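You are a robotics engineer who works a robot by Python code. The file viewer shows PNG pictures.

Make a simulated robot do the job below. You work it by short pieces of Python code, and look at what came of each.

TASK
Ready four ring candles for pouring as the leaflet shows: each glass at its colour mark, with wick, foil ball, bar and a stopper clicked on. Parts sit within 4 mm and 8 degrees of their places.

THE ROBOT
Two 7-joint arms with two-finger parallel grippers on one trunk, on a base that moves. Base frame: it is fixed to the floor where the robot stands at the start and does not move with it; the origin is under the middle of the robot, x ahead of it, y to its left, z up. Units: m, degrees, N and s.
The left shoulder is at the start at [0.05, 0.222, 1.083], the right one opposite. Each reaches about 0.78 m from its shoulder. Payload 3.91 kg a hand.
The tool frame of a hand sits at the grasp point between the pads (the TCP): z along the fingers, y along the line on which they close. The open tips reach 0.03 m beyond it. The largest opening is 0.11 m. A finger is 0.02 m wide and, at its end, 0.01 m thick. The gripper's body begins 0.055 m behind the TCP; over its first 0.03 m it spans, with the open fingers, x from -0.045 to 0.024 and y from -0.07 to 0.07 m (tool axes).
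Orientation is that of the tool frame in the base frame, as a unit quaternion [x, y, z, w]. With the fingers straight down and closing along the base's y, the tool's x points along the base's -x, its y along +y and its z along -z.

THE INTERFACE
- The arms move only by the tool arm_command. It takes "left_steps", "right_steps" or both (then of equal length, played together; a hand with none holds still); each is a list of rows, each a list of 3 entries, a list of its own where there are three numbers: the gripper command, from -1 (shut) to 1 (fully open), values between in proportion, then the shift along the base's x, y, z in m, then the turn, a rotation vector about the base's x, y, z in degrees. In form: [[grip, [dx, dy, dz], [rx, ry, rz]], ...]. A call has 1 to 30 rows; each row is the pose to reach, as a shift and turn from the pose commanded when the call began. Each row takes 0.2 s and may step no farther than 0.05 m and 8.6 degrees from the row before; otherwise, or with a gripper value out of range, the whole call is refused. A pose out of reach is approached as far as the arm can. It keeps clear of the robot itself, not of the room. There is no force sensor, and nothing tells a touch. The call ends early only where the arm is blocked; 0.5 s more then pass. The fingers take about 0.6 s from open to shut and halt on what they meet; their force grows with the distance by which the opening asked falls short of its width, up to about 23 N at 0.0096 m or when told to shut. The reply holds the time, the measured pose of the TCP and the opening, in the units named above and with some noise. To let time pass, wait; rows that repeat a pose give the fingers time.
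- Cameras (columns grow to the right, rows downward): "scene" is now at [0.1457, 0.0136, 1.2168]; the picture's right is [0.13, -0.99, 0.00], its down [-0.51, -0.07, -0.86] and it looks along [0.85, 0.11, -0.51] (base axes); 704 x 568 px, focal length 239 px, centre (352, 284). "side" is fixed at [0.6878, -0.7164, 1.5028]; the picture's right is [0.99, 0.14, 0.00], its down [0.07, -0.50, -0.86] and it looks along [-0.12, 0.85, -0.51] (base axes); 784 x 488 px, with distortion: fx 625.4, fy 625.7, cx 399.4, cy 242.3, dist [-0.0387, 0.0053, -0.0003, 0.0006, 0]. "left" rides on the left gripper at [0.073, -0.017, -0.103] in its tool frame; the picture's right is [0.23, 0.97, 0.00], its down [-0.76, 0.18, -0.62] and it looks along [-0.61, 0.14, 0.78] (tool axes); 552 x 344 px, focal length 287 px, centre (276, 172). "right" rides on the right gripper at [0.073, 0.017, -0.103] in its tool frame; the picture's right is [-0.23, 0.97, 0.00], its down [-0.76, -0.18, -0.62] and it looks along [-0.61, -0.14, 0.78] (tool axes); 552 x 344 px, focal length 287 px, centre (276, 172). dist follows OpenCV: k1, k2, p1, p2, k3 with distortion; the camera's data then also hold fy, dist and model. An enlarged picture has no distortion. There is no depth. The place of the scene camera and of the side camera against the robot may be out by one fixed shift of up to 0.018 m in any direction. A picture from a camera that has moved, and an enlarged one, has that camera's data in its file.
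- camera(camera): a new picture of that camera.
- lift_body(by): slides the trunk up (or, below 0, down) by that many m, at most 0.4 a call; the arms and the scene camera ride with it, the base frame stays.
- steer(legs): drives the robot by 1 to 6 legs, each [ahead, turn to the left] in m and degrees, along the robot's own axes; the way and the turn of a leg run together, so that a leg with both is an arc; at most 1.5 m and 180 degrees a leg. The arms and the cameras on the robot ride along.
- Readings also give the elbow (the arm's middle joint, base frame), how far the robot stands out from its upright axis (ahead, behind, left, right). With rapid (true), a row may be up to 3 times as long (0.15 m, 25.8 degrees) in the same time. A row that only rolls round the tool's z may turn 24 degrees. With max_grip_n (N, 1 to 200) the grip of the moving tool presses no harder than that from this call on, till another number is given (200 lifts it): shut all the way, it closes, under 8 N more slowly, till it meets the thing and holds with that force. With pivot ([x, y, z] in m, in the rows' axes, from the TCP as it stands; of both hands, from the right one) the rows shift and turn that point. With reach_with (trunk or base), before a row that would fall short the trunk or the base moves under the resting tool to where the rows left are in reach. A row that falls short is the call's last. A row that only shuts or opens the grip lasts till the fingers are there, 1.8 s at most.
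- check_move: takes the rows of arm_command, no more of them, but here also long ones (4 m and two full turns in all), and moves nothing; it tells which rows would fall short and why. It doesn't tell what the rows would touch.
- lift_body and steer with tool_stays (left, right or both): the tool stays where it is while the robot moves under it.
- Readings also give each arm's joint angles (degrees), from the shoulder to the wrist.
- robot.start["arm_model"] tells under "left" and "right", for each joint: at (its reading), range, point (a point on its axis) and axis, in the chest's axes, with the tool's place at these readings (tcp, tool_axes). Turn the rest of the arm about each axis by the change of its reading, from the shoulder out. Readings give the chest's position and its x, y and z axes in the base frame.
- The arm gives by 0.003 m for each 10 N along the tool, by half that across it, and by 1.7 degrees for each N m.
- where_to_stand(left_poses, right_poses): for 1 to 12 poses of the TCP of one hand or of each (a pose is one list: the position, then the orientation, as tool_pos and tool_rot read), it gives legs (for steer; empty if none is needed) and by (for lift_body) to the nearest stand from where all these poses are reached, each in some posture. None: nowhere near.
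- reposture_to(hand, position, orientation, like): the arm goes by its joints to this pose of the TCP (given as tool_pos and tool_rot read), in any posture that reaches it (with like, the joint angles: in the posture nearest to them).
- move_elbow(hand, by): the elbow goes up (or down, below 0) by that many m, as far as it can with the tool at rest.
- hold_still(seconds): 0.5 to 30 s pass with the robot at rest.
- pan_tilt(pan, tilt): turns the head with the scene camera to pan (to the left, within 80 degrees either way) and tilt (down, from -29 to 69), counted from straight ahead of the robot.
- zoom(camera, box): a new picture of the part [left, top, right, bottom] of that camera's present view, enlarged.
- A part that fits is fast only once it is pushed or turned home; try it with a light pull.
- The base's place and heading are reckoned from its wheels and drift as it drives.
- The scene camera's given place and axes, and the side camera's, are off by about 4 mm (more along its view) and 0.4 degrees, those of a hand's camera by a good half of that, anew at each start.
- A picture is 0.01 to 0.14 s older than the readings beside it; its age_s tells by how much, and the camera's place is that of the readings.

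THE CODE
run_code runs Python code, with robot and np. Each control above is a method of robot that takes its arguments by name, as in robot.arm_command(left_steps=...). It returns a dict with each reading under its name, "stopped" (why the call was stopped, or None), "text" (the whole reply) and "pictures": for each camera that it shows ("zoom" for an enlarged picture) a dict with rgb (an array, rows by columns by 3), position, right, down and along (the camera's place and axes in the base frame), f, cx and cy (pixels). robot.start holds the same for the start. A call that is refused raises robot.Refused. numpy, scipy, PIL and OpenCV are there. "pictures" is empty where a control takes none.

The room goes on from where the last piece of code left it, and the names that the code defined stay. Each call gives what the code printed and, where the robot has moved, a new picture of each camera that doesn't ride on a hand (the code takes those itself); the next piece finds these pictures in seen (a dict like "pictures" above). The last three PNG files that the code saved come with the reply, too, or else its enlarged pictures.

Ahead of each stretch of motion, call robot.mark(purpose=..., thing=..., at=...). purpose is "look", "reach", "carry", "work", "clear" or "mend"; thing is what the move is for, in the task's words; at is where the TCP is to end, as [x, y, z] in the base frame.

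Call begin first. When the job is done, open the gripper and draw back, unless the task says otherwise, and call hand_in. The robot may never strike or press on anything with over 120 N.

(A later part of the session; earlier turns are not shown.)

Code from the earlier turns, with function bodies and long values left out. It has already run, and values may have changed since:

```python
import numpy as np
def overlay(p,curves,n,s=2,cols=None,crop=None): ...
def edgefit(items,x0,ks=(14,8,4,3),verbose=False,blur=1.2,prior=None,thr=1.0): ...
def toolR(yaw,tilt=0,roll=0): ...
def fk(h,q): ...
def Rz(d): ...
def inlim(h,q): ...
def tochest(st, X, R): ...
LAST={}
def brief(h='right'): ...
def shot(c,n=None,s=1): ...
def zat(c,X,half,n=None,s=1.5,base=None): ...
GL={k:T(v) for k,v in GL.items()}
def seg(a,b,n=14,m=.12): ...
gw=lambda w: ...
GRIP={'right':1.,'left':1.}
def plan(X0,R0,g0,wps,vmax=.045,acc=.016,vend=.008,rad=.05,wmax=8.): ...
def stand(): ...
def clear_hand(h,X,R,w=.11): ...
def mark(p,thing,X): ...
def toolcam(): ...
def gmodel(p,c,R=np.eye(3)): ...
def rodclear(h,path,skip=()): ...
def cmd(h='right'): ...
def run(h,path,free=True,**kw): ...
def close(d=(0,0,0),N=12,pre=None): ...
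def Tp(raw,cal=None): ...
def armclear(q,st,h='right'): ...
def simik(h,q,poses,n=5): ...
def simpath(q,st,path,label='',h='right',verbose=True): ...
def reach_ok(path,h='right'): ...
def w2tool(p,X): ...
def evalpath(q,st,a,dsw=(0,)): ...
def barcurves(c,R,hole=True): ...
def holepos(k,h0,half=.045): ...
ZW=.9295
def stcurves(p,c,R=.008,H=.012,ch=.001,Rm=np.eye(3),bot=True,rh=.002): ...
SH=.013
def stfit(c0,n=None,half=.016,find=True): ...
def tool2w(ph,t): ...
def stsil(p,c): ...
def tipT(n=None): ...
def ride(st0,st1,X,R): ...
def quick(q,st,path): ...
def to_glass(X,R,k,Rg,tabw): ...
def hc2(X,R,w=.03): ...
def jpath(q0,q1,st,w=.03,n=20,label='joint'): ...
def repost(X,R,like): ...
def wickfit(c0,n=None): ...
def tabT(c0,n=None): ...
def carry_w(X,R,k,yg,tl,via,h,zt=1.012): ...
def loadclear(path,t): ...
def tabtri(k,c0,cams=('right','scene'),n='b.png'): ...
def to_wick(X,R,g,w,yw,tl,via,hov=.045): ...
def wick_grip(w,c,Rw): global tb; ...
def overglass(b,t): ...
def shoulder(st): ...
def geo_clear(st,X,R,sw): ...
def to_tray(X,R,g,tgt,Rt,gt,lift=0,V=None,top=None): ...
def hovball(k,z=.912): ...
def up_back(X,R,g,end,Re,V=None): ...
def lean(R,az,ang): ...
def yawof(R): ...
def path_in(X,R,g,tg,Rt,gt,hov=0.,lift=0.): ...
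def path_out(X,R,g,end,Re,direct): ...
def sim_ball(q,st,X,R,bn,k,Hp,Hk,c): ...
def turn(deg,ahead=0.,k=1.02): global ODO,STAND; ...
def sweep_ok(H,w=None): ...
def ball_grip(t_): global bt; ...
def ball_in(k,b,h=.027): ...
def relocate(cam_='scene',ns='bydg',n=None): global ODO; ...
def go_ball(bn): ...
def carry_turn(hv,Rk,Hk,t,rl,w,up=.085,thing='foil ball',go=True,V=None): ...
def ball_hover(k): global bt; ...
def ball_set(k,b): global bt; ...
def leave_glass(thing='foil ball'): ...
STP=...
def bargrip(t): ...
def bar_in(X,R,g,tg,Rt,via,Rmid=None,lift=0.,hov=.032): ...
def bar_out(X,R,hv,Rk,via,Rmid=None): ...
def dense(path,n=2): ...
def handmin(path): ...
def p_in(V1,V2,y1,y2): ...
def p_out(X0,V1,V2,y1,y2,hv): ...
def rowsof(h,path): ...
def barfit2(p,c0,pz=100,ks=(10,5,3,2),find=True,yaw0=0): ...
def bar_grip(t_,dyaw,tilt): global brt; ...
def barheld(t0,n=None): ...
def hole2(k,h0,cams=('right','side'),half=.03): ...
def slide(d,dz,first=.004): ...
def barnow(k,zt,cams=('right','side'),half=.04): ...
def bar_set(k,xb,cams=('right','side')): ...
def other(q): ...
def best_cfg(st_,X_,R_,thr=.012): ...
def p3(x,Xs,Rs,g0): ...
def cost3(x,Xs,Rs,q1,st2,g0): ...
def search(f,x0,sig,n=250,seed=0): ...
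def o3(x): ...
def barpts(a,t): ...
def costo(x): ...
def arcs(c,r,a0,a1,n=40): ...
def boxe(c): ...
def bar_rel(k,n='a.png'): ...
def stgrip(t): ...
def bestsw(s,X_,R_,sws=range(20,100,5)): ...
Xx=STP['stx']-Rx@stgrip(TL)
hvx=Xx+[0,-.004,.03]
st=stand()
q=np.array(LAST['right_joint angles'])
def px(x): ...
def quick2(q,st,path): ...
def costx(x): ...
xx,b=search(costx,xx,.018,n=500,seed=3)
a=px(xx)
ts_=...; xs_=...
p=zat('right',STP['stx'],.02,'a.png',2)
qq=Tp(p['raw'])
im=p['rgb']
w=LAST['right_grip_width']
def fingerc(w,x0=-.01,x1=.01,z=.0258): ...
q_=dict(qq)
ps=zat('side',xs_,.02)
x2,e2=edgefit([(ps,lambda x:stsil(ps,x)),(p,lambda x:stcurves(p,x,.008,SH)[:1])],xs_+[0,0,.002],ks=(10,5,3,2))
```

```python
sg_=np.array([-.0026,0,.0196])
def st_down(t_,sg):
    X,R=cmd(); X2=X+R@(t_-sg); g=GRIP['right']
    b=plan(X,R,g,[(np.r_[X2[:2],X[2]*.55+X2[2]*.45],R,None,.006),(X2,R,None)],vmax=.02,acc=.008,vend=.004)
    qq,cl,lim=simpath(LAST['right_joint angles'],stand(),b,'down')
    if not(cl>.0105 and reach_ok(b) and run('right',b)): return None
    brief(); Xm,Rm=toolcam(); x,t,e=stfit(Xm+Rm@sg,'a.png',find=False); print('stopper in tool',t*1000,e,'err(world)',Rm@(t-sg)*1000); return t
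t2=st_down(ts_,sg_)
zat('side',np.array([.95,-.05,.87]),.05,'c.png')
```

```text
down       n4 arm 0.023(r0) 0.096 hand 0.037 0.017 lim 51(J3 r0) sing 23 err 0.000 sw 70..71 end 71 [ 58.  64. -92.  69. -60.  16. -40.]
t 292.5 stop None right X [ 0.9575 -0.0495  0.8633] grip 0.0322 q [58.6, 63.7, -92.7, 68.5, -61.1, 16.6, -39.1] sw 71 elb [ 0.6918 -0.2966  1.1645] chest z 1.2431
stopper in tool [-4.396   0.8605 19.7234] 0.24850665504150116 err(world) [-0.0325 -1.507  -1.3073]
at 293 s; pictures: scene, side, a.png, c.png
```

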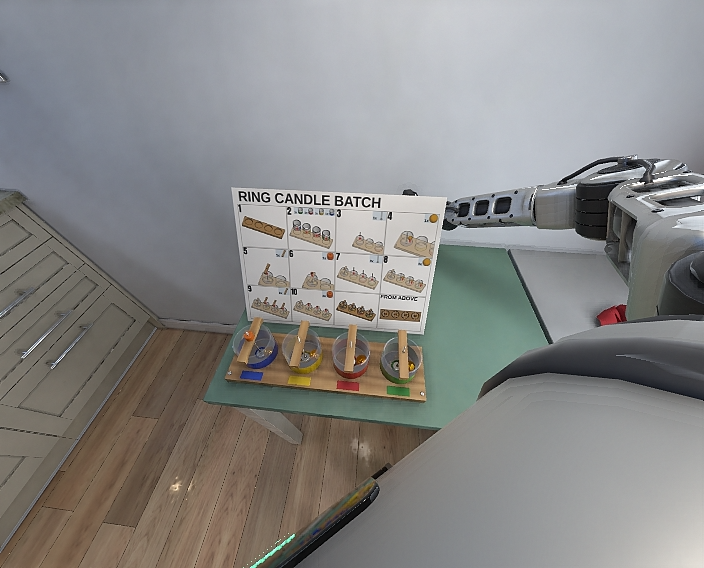

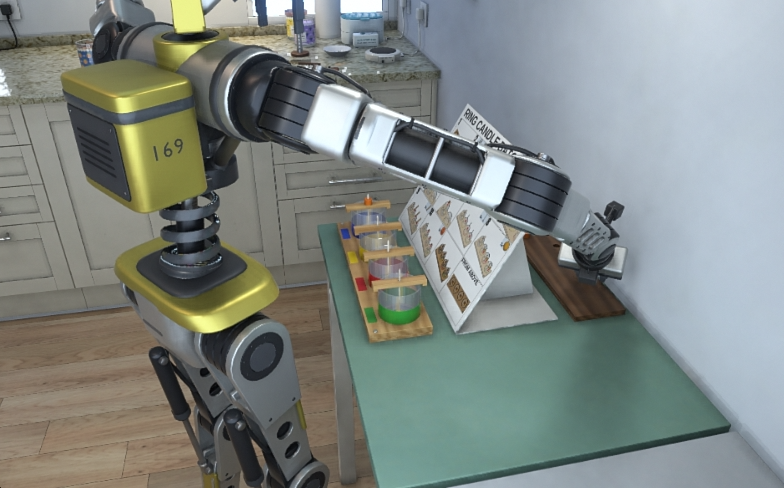

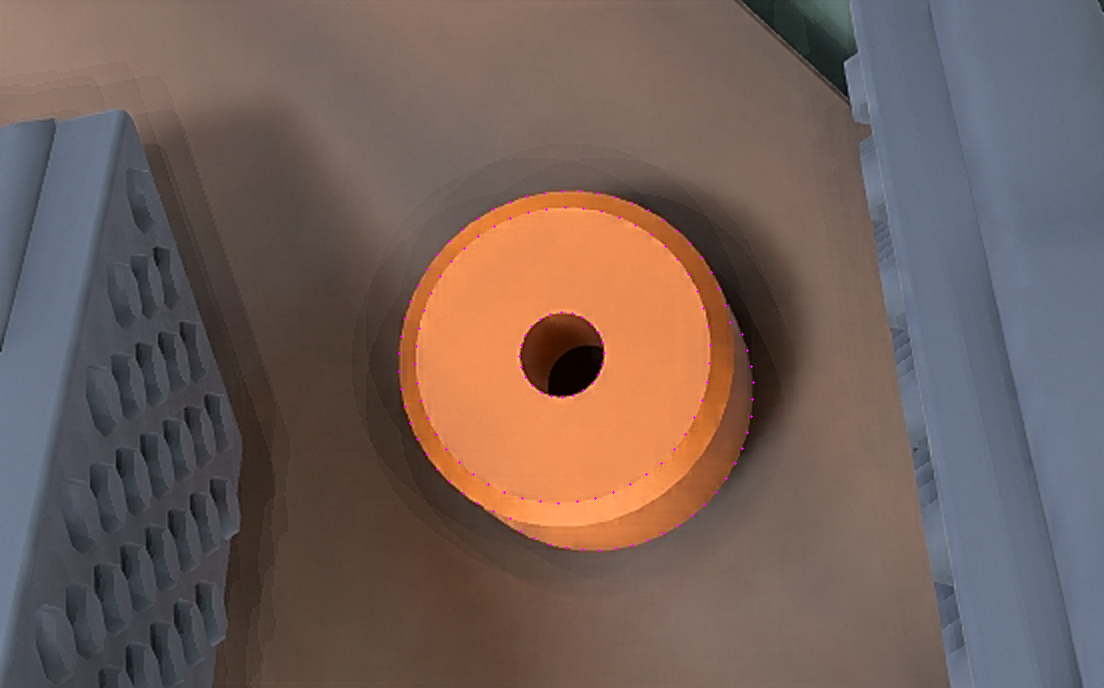

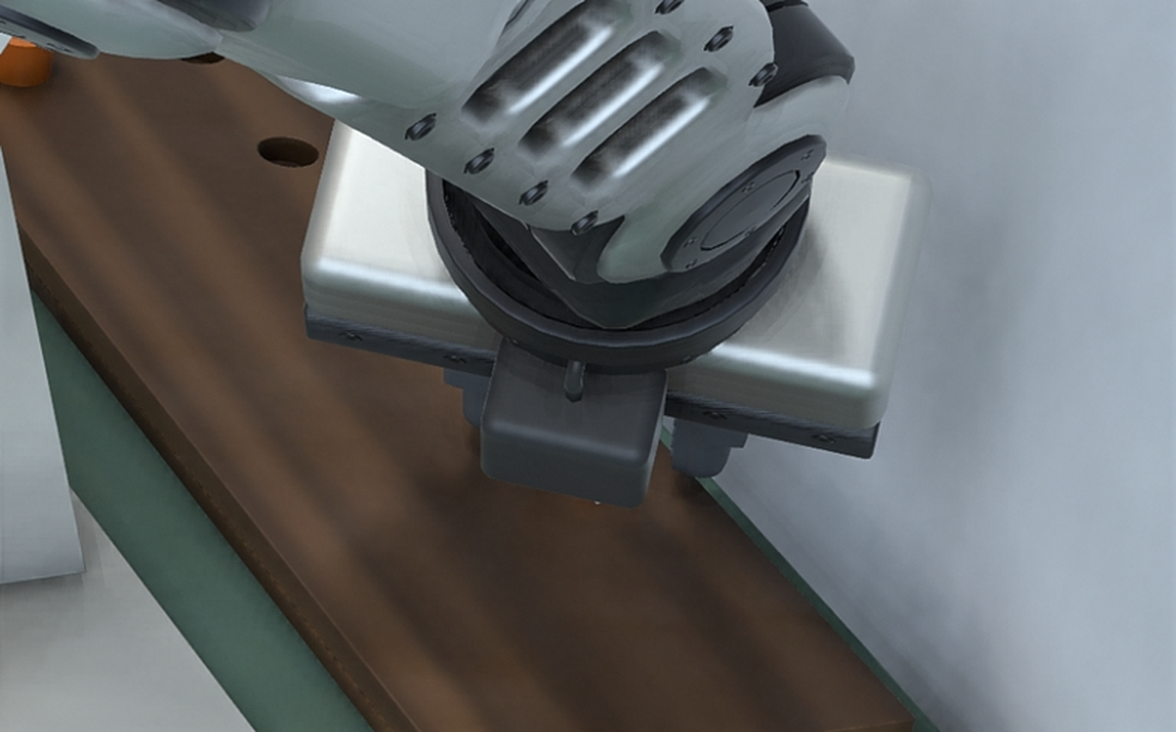

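```python
close((0,-.0015,-.0013),N=23,pre=gw(.026)); brief()
Xm,Rm=toolcam(); x,stt,e=stfit(Xm+Rm@sg_,'a.png',find=False); print(stt*1000,e,Rm@(stt-sg_)*1000)
```

```text
t 293.2 stop None right X [ 0.9579 -0.0521  0.863 ] grip 0.0152 q [58.0, 63.7, -92.0, 68.2, -60.5, 16.7, -40.0] sw 71 elb [ 0.6885 -0.2986  1.1633] chest z 1.2431
[-3.2569  0.0472 19.4631] 0.2461300778953676 [-0.2994 -0.4936 -0.3452]
at 293 s; pictures: scene, side, a.png
```

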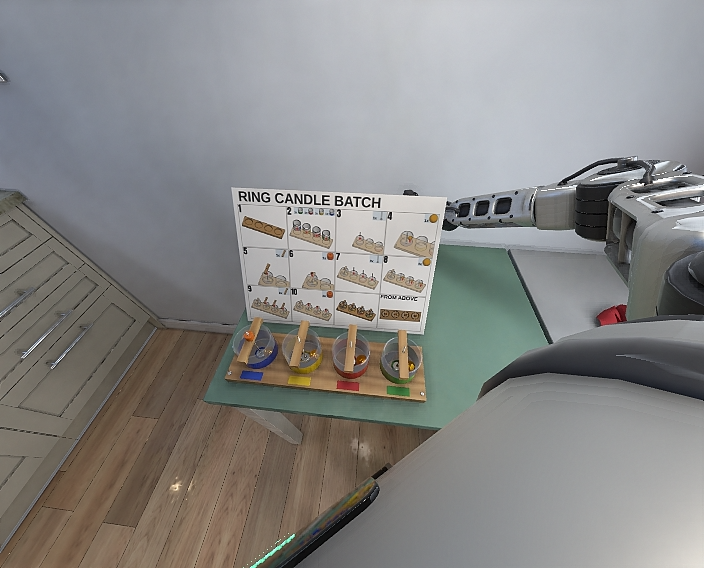

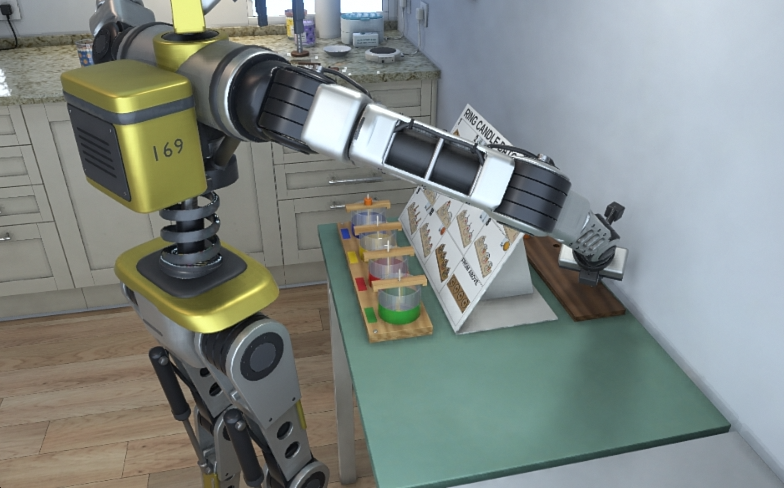

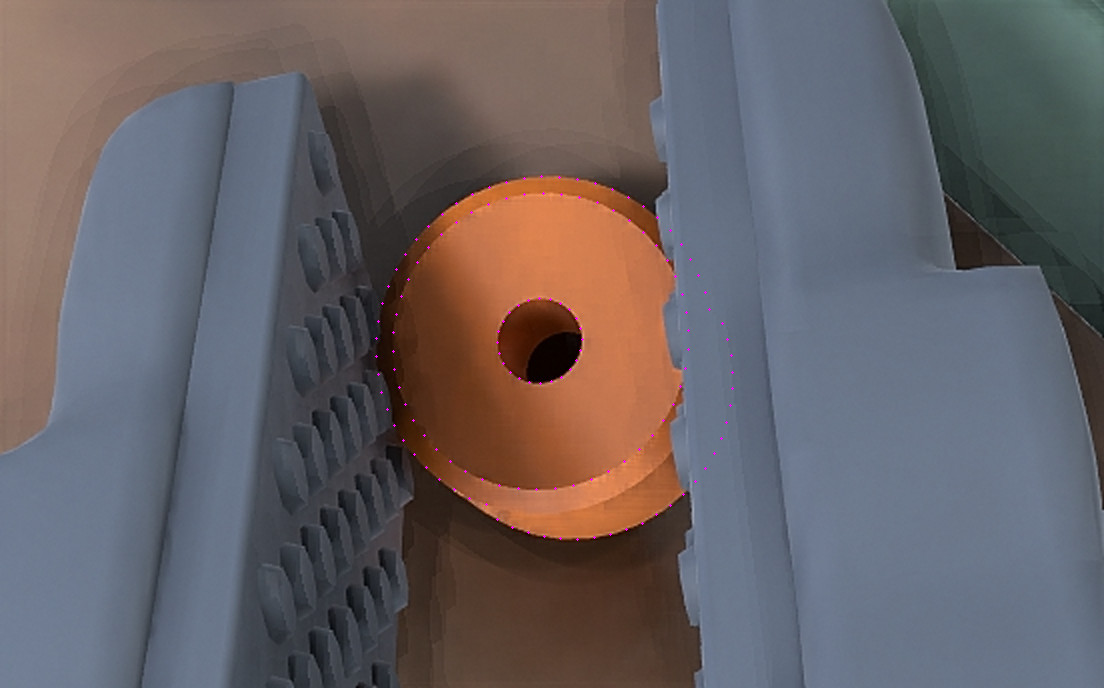

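```python
st=stand(); q=np.array(LAST['right_joint angles']); X,R=cmd(); g=GRIP['right']; k='yellow'
Rk=Rz(-85-yawof(R))@R; hv=np.r_[GL[k][:2],ZW+.009+SH]-Rk@stt; print(hv,yawof(Rk),Rk[:,2])
def ox(x):
    return plan(X,R,g,[(X+[0,-.003,.03],R,None,.02),(hvx+[x[15],x[16],.05],toolR(x[17]*200,x[18]*200),None,.04),(x[6:9],lean(toolR(x[9]*200,x[10]*200),0,x[11]*200),None,.08),(x[0:3],lean(toolR(x[3]*200,x[4]*200),0,x[5]*200),None,.1),(hv+[x[12],x[13],.045],toolR(-85,x[14]*200),None,.03),(hv,Rk,None)],vend=.006)
def costo(x):
    try: a=ox(x)
    except Exception: return 9,None
    a=[(X_,R_,gw(.016)) for X_,R_,_ in a]
    qe,ac,lim,err,sg=quick2(q,st,a); hm=handmin(a); rc=min(rodclear('right',a[-6:]).values()); wl=min(clear_hand('right',X_,R_,.016)[1] for X_,R_,g_ in a[3:])
    c=len(a)*.01+10*max(0,.023-ac)+10*max(0,.034-hm[0])+10*max(0,.016-hm[1])+5*max(0,.021-wl)+.03*max(0,6-lim)+50*err+10*max(0,.012-rc)+.02*max(0,8-sg)
    return c,(len(a),ac,hm,wl,lim,err,rc,sg,qe)
xo,b=search(costo,np.r_[.70,.11,1.17,xx[3:12],.035,0,-.14,xx[12:14],xx[17:19]],.014,n=400,seed=3); print(np.round(xo,3),b)
a=ox(xo)
for X_,R_,g_ in a: print(np.round(X_,3),round(yawof(R_)),np.round(R_[:,2],2),np.round(clear_hand('right',X_,R_,.016),3))
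aw=[(X_,R_,gw(.016)) for X_,R_,_ in a]
q2=simpath(q,st,aw,'out')[0]; print(np.round(evalpath(q,st,a,(-6,-3,0,3,6)),3)); print(reach_ok(a))
dn=plan(hv,Rk,gw(.016),[(hv-[0,0,.036],Rk,None)]); simpath(q2,st,dn,'down'); print(rodclear('right',dn))
```

```text
[0.5871 0.1218 0.968 ] -85.0 [-0.0637  0.6785 -0.7319]
[ 0.674  0.036  1.138 -0.391 -0.094 -0.115  0.906 -0.104  1.172 -0.439 -0.242 -0.071  0.048  0.026 -0.139 -0.015 -0.064 -0.585 -0.193] (np.float64(0.21000011056756887), (21, np.float64(0.02550127351128291), array([0.0344, 0.0172]), np.float64(0.021478918576147032), np.float64(9.410766230055657), np.float64(2.2113513774018023e-09), np.float64(0.013), np.float64(8.45283803352892), array([  62.7515,   58.6962,  -94.3567,  134.5892, -139.7545,   41.299 ,   29.9099])))
[ 0.957 -0.053  0.879] -126 [ 0.4   0.55 -0.73] [0.041 0.017]
[ 0.953 -0.07   0.905] -124 [ 0.37  0.56 -0.74] [0.039 0.018]
[ 0.946 -0.102  0.935] -119 [ 0.3   0.56 -0.77] [0.055 0.02 ]
[ 0.938 -0.114  0.976] -115 [ 0.22  0.6  -0.77] [0.037 0.021]
[ 0.931 -0.112  1.019] -112 [ 0.13  0.65 -0.75] [0.039 0.022]
[ 0.924 -0.11   1.063] -109 [ 0.03  0.69 -0.72] [0.039 0.024]
[ 0.916 -0.107  1.107] -107 [-0.07  0.73 -0.68] [0.065 0.022]
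[ 0.897 -0.098  1.145] -104 [-0.17  0.75 -0.64] [0.063 0.031]
[ 0.862 -0.078  1.162] -101 [-0.23  0.69 -0.68] [0.054 0.06 ]
[ 0.825 -0.055  1.16 ] -98 [-0.28  0.63 -0.73] [0.041 0.092]
[ 0.787 -0.032  1.155] -95 [-0.33  0.55 -0.77] [0.037 0.121]
[ 0.749 -0.009  1.149] -92 [-0.37  0.47 -0.8 ] [0.061 0.151]
[0.714 0.016 1.139] -89 [-0.4   0.38 -0.83] [0.058 0.179]
[0.685 0.043 1.121] -87 [-0.41  0.32 -0.85] [0.058 0.208]
[0.663 0.073 1.096] -87 [-0.31  0.37 -0.88] [0.067 0.248]
[0.651 0.102 1.065] -86 [-0.2   0.41 -0.89] [0.069 0.275]
[0.641 0.13  1.033] -85 [-0.1   0.45 -0.89] [0.068 0.296]
[0.622 0.14  1.002] -85 [-0.05  0.51 -0.86] [0.071 0.321]
[0.605 0.132 0.985] -85 [-0.06  0.6  -0.8 ] [0.075 0.337]
[0.593 0.125 0.974] -85 [-0.06  0.65 -0.76] [0.078 0.348]
[0.587 0.122 0.968] -85 [-0.06  0.68 -0.73] [0.079 0.354]
out        n21 arm 0.026(r0) 0.047 hand 0.037 0.017 lim 9(J4 r20) sing 8 err 0.000 sw 71..99 end 92 [  62.   59.  -94.  135. -140.   41.   30.]
[[ 0.024  8.509  9.412  0.    85.16  73.821 57.615]
 [ 0.025  8.411  9.411  0.    88.707 67.899 58.356]
 [ 0.026  8.452  9.411  0.    91.84  62.483 58.707]
 [ 0.026  8.597  9.41   0.    94.681 57.506 58.769]
 [ 0.026  8.832  9.409  0.    97.311 52.915 58.608]]
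True
down       n3 arm 0.103(r2) 0.253 hand 0.061 0.354 lim 11(J4 r0) sing 32 err 0.000 sw 92..92 end 92 [  57.   57.  -95.  130. -146.   38.   30.]
{'blue': np.float64(0.08), 'yellow': np.float64(0.006), 'red': np.float64(0.019), 'green': np.float64(0.089)}
at 293 s; pictures: scene, side
```

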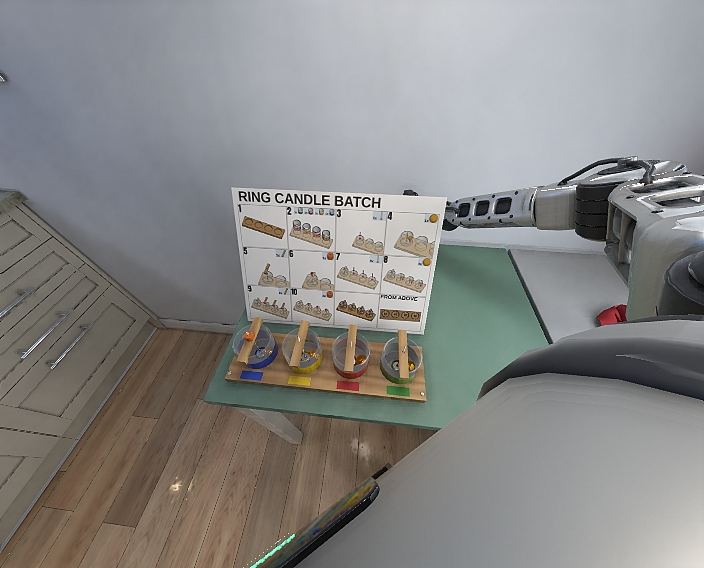

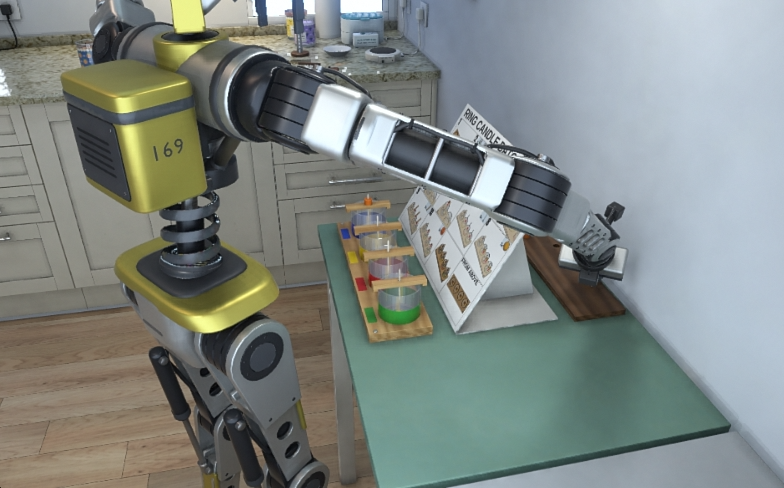

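```python
mark('carry','stopper',hv-[0,0,.033])
if reach_ok(a) and run('right',a):
    brief(); Xm,Rm=toolcam(); x,stt,e=stfit(Xm+Rm@stt,find=False); print(stt*1000,e,(x-GL[k])*1000)
def st_rel(k,n='a.png',half=.04):
    """held stopper against the glass, both in one hand picture"""
    p=zat('right',np.r_[GL[k][:2],.91],half); h=tool2w(p,stt)
    x,e=edgefit([(p,lambda x:gmodel(p,GL[k]+x))],[-.002,-.001,0],ks=(10,6,3,2),prior=lambda x:x[2]*200)
    cb=GL[k]+[0,0,.0763]+x
    overlay(p,gmodel(p,GL[k]+x)+barcurves(cb,Rz(0))+stcurves(p,h,.008,SH),n,2); print('shift',x*1000,e,'stopper',(h-x-GL[k])*1000); return h-x
hs=st_rel(k)
ps=zat('side',hs-[0,0,.015],.02); overlay(ps,stsil(ps,hs)+[seg(GL[k]+[0,0,.08],np.r_[GL[k][:2],ZW],10,0)],'c.png',1.5)
pc=zat('scene',hs-[0,0,.015],.03); overlay(pc,stcurves(pc,hs,.008,SH)+gmodel(pc,GL[k])+[seg(GL[k]+[0,0,.08],np.r_[GL[k][:2],ZW],10,0)],'b.png',1.5)
```

```text
t 297.8 stop None right X [0.5869 0.1212 0.9673] grip 0.0152 q [63.6, 58.9, -95.3, 134.8, -140.2, 41.1, 30.6] sw 91 elb [ 0.7045 -0.2722  1.1655] chest z 1.2421
[-3.4651  0.0219 19.6677] 0.23857510628036036 [ -0.0911   1.4958 118.9797]
shift [-1.7858 -0.9286 -0.7162] 0.2642616647122239 stopper [  1.6946   2.4245 119.6959]
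at 298 s; pictures: scene, side, a.png, c.png, b.png
```

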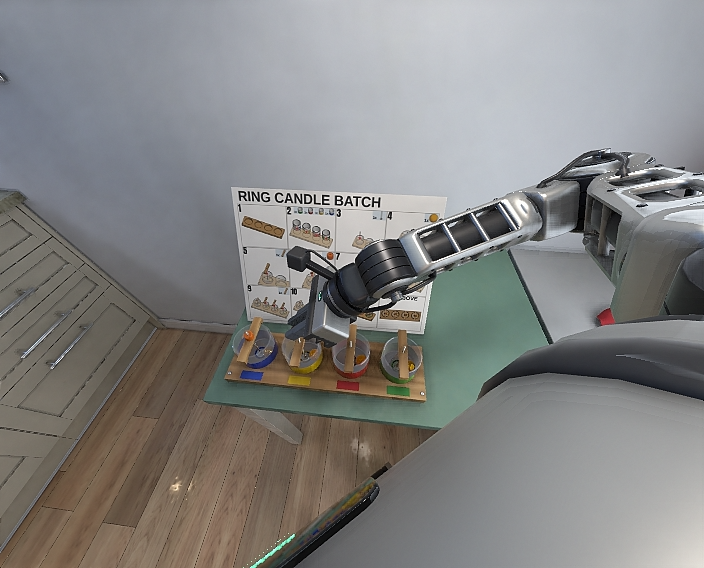

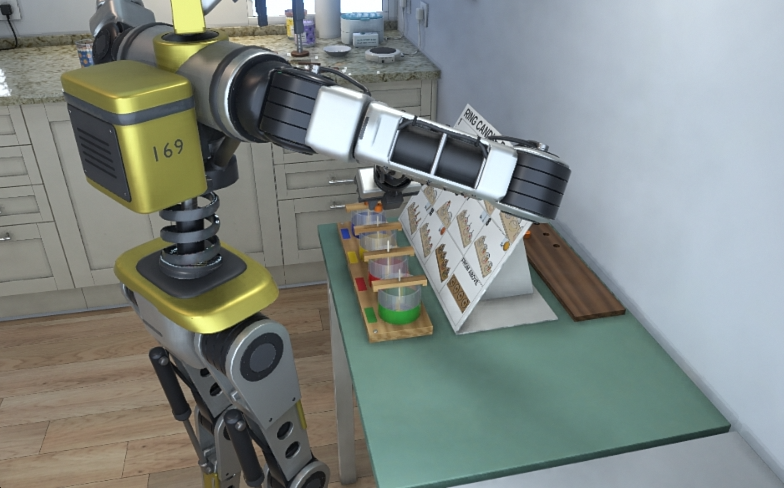

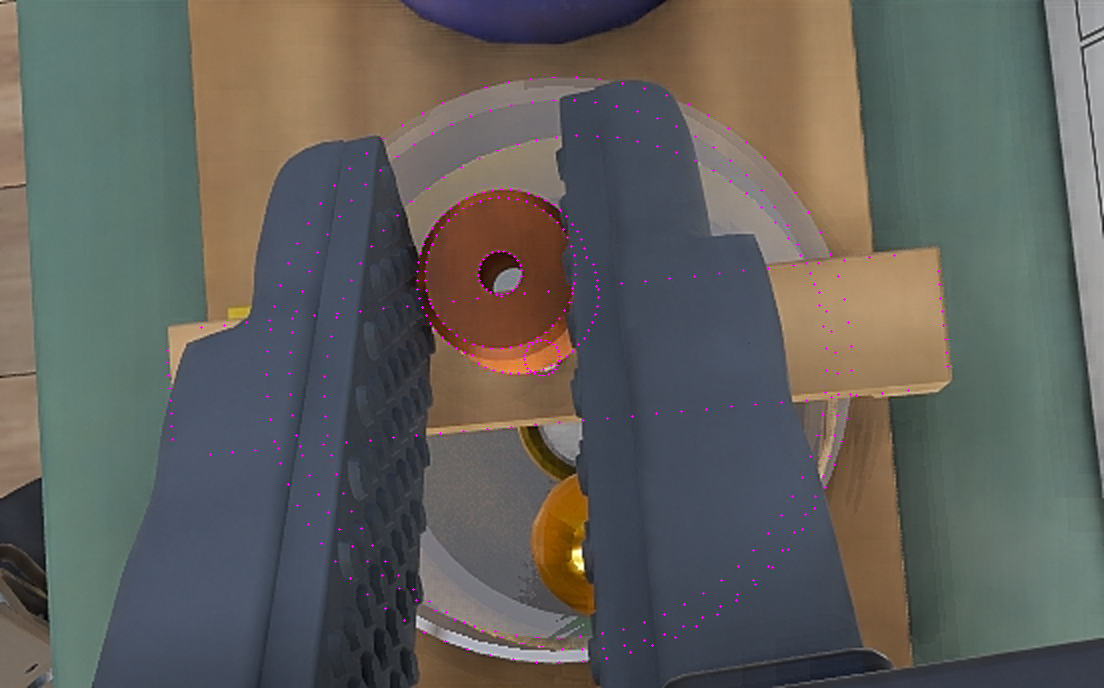

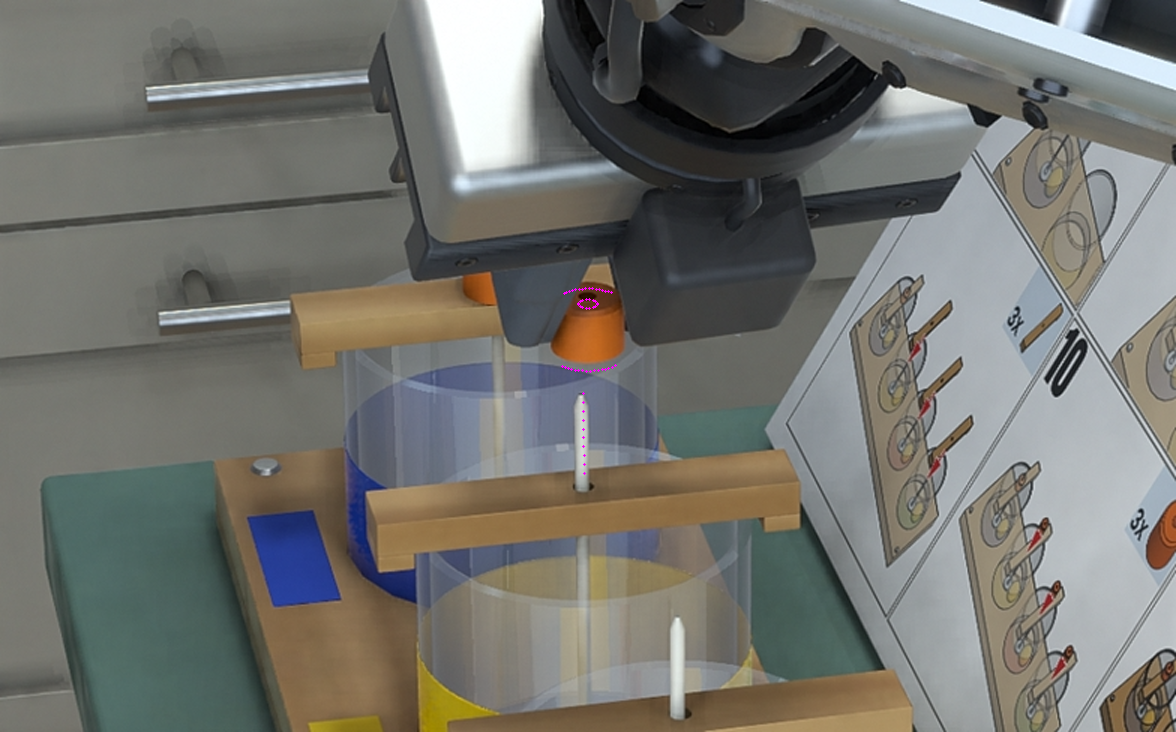

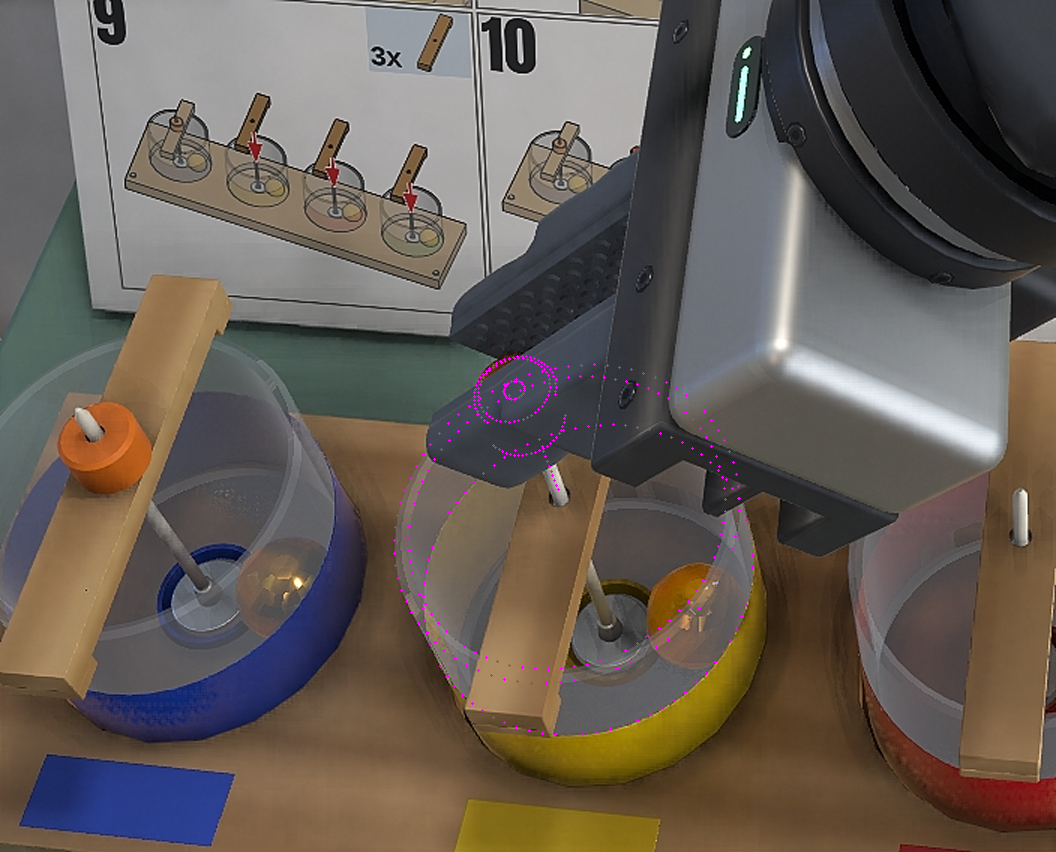

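```python
slide([-.002,-.0021],-.0265)
Xm,Rm=toolcam(); x,stt,e=stfit(Xm+Rm@stt,find=False); print(stt*1000,e)
hs=st_rel(k)
def sideview(hs,n='c.png'):
    ps=zat('side',hs-[0,0,.005],.02); x,e=edgefit([(ps,lambda x:stsil(ps,hs+[x[0],0,x[1]])[1:2])],[0,.0015],ks=(8,5,3,2)); print('side says',(hs+[x[0],0,x[1]]-GL[k])*1000,e)
    overlay(ps,stsil(ps,hs+[x[0],0,x[1]])+[seg(GL[k]+[0,0,.08],np.r_[GL[k][:2],ZW],10,0)],n,1.5); return hs+[x[0],0,x[1]]
h2=sideview(hs)
```

```text
t 299.5 stop None right X [0.586  0.1198 0.9407] grip 0.0152 q [61.0, 57.8, -97.5, 132.1, -145.2, 38.7, 32.0] sw 90 elb [ 0.6996 -0.2703  1.153 ] chest z 1.2406
[-3.4322  0.0235 19.5973] 0.23827452926154147
shift [-1.2919 -1.8409 -0.1047] 0.23482658783742513 stopper [ 0.2927  1.2239 93.483 ]
side says [ 0.1816  1.2239 95.1947] 0.17022612557080655
at 300 s; pictures: scene, side, a.png, c.png
```

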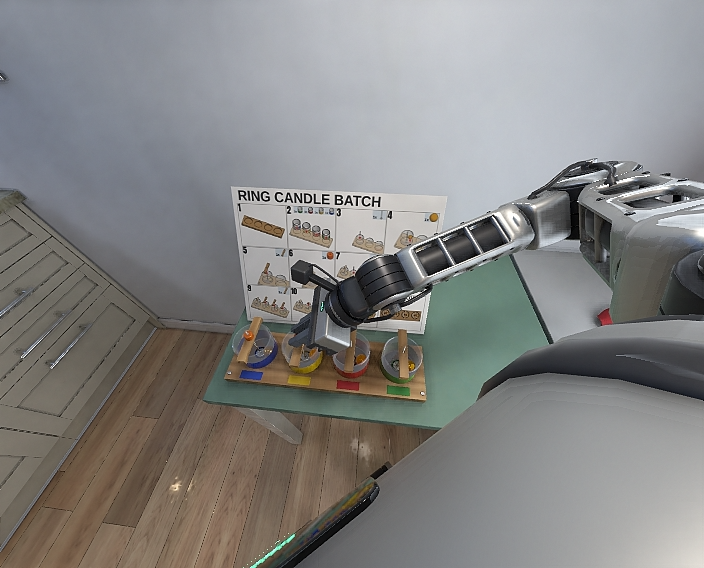

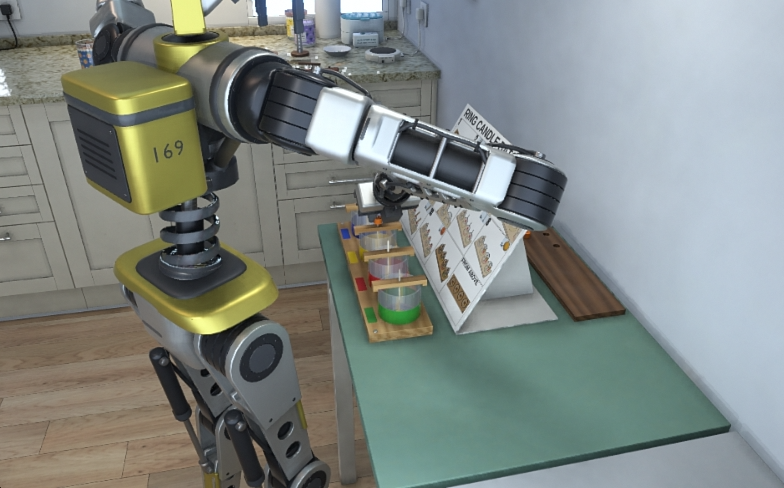

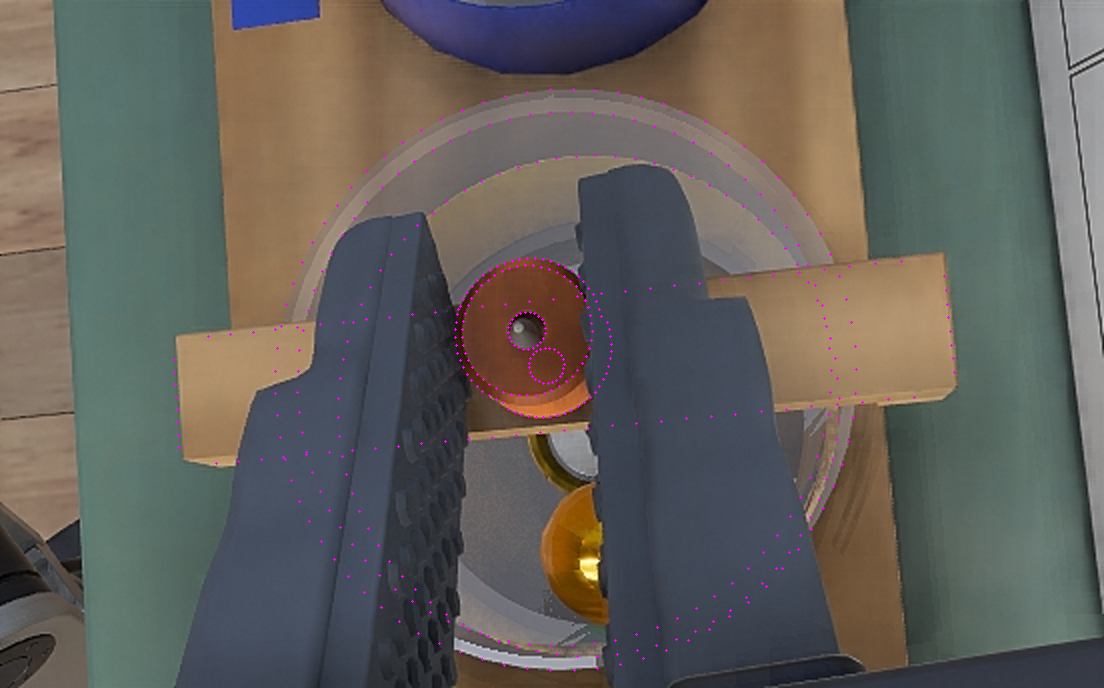

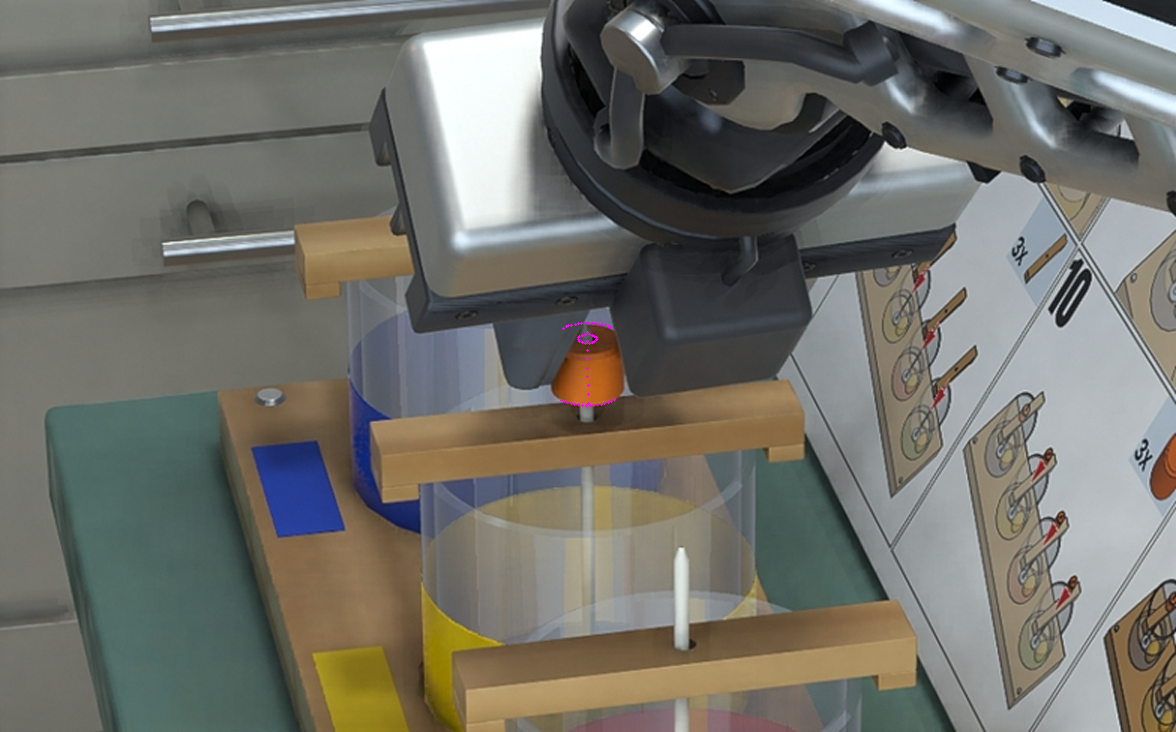

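```python
X,R=cmd(); g=GRIP['right']; Xp0=X.copy()
mark('work','stopper',X-[0,0,.0069])
run('right',[(X+[0,-.0005,-d],R,g) for d in(.003,.006,.0085,.0105)],free=False); brief()
Xm,Rm=toolcam(); x,stt,e=stfit(Xm+Rm@stt,find=False); print(stt*1000,e)
hs=st_rel(k,'b.png'); h2=sideview(hs); pT0,qT0=tipT('a.png')
```

```text
t 300.5 stop None right X [0.5856 0.1203 0.9339] grip 0.0152 q [59.5, 57.4, -97.4, 131.1, -146.8, 37.7, 32.1] sw 91 elb [ 0.698  -0.27    1.1479] chest z 1.2408
[-3.2958  0.0521 19.4356] 0.23772678973128927
shift [-2.1762 -3.162  -0.8403] 0.22158714066954455 stopper [-0.4628  1.6969 87.0328]
side says [-7.53    1.6969 87.777 ] 0.24075726925361465
at 301 s; pictures: scene, side, b.png, c.png, a.png
```

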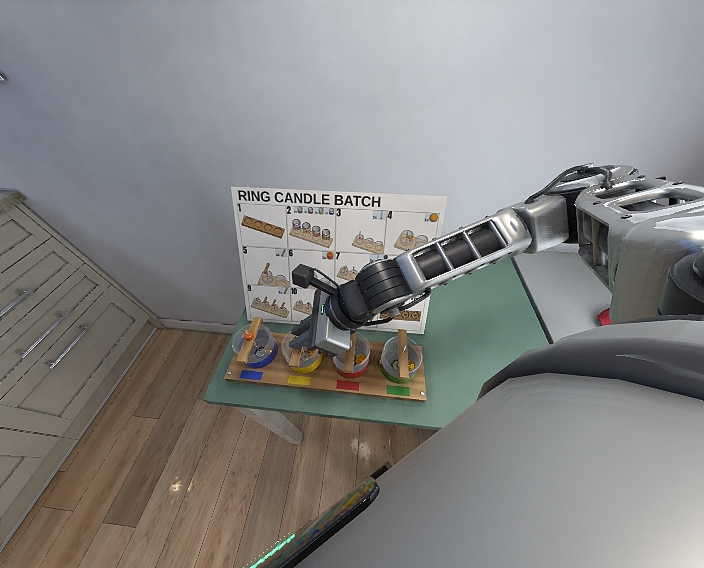

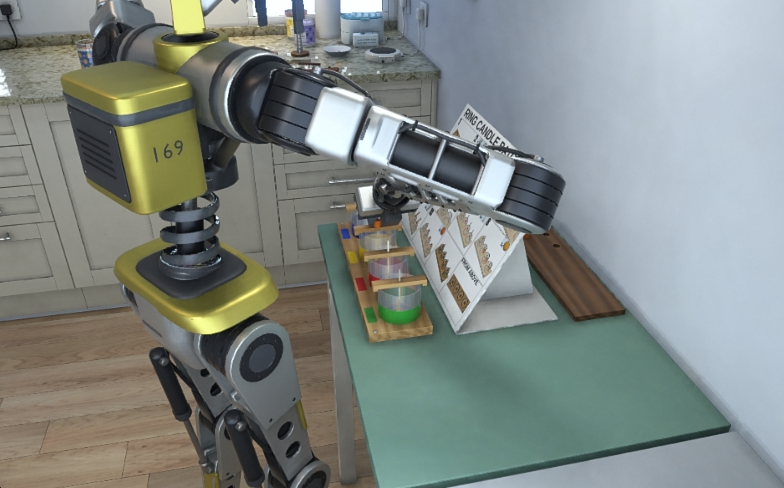

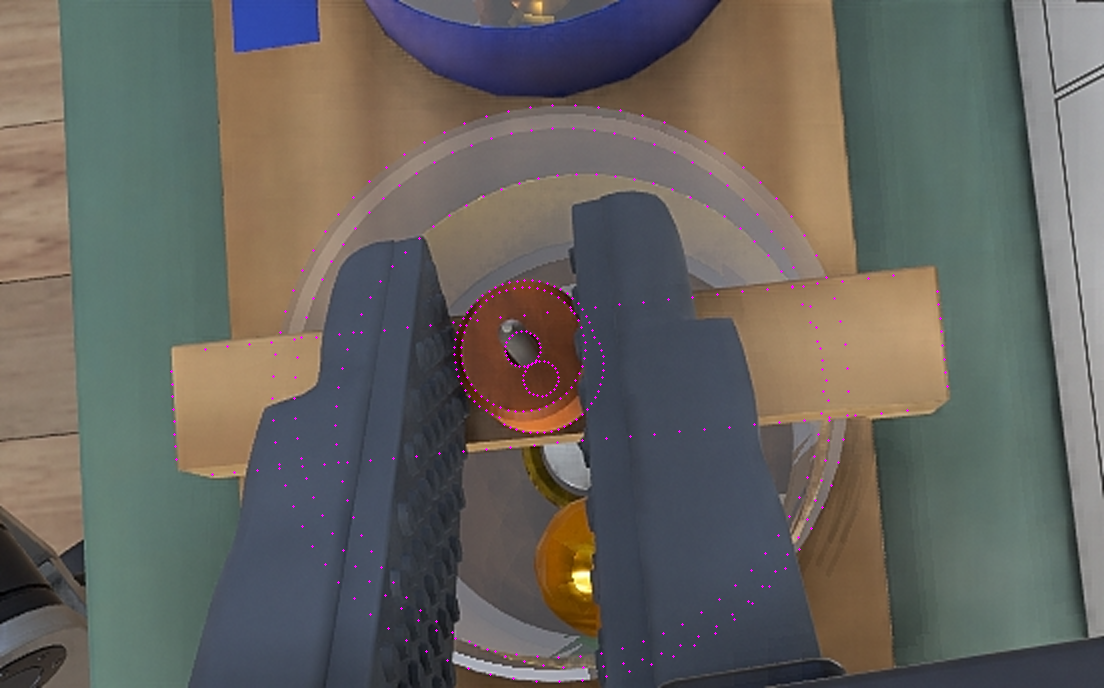

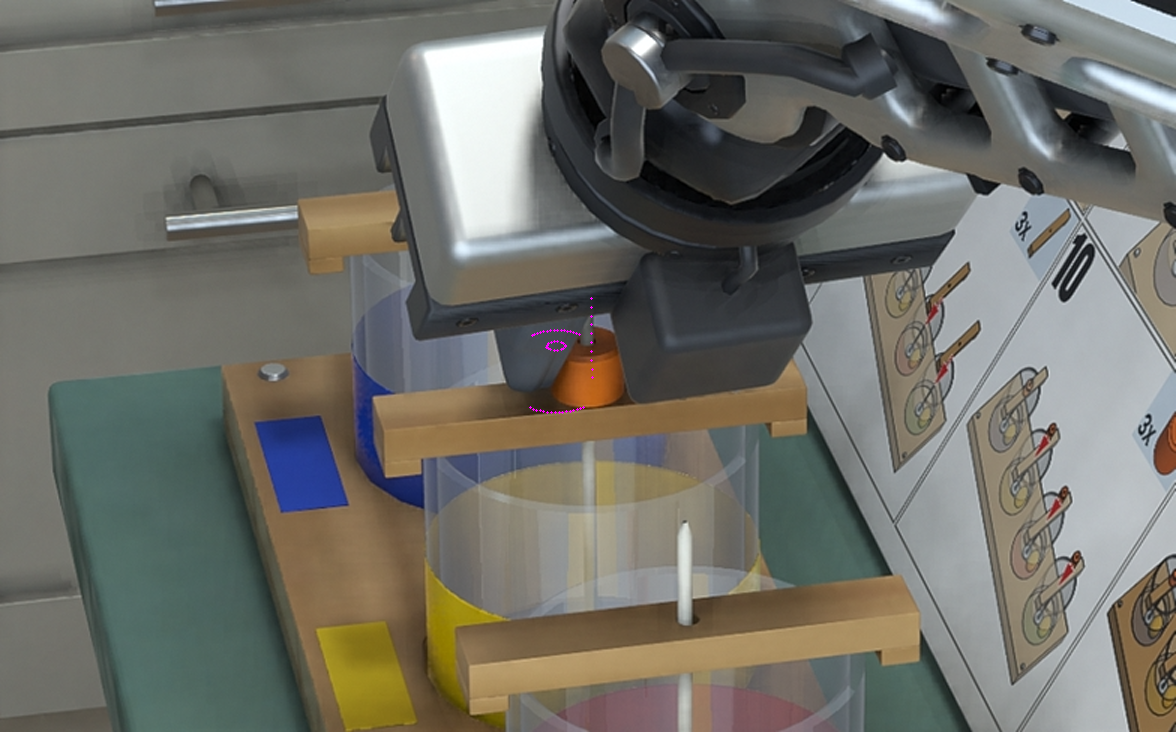

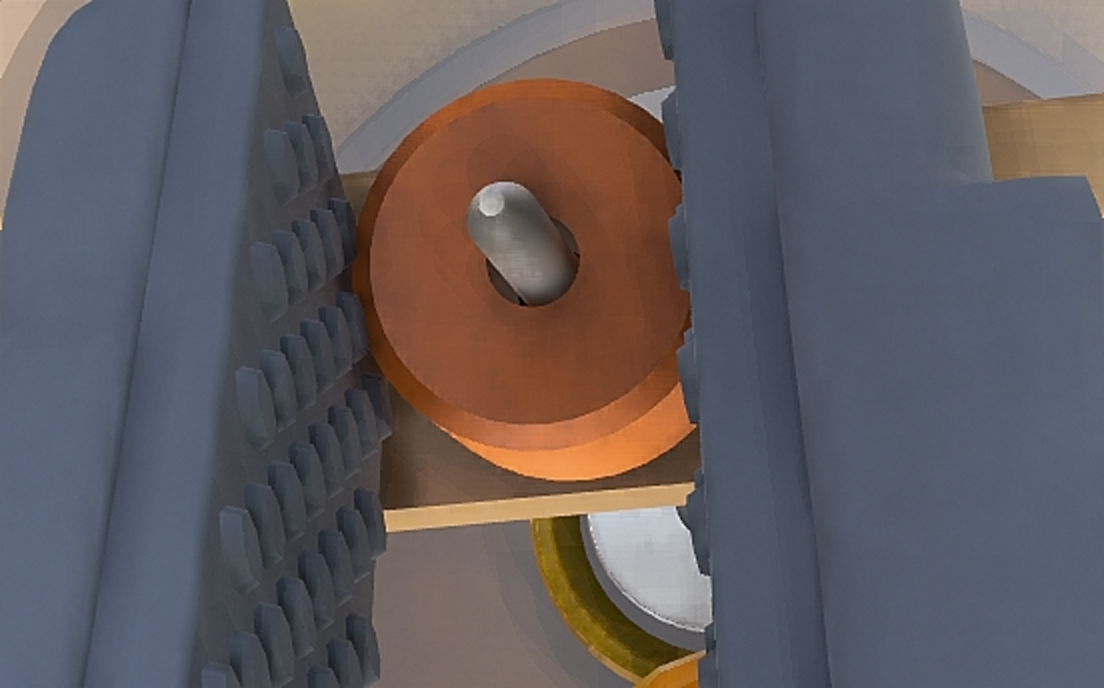

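```python
X,R=cmd()
run('right',[(X+[0,-.0003,.004],R,g),(X+[0,-.0005,.007],R,g)],free=False); brief()
Xm,Rm=toolcam(); x,stt2,e=stfit(Xm+Rm@stt,find=False); print(stt2*1000,e)
hs=st_rel(k,'b.png'); pT1,qT1=tipT('a.png'); zat('side',hs-[0,0,.02],.02,'c.png')
```

```text
t 301.2 stop None right X [0.5859 0.1194 0.9382] grip 0.0152 q [60.0, 57.7, -97.2, 131.8, -145.9, 38.5, 32.0] sw 91 elb [ 0.7004 -0.2702  1.1515] chest z 1.2405
[-3.3376  0.0429 19.5012] 0.2263367110770781
shift [-2.5275 -1.3689 -0.7695] 0.2293747771721143 stopper [-0.3756  0.7766 90.0028]
at 301 s; pictures: scene, side, b.png, a.png, c.png
```

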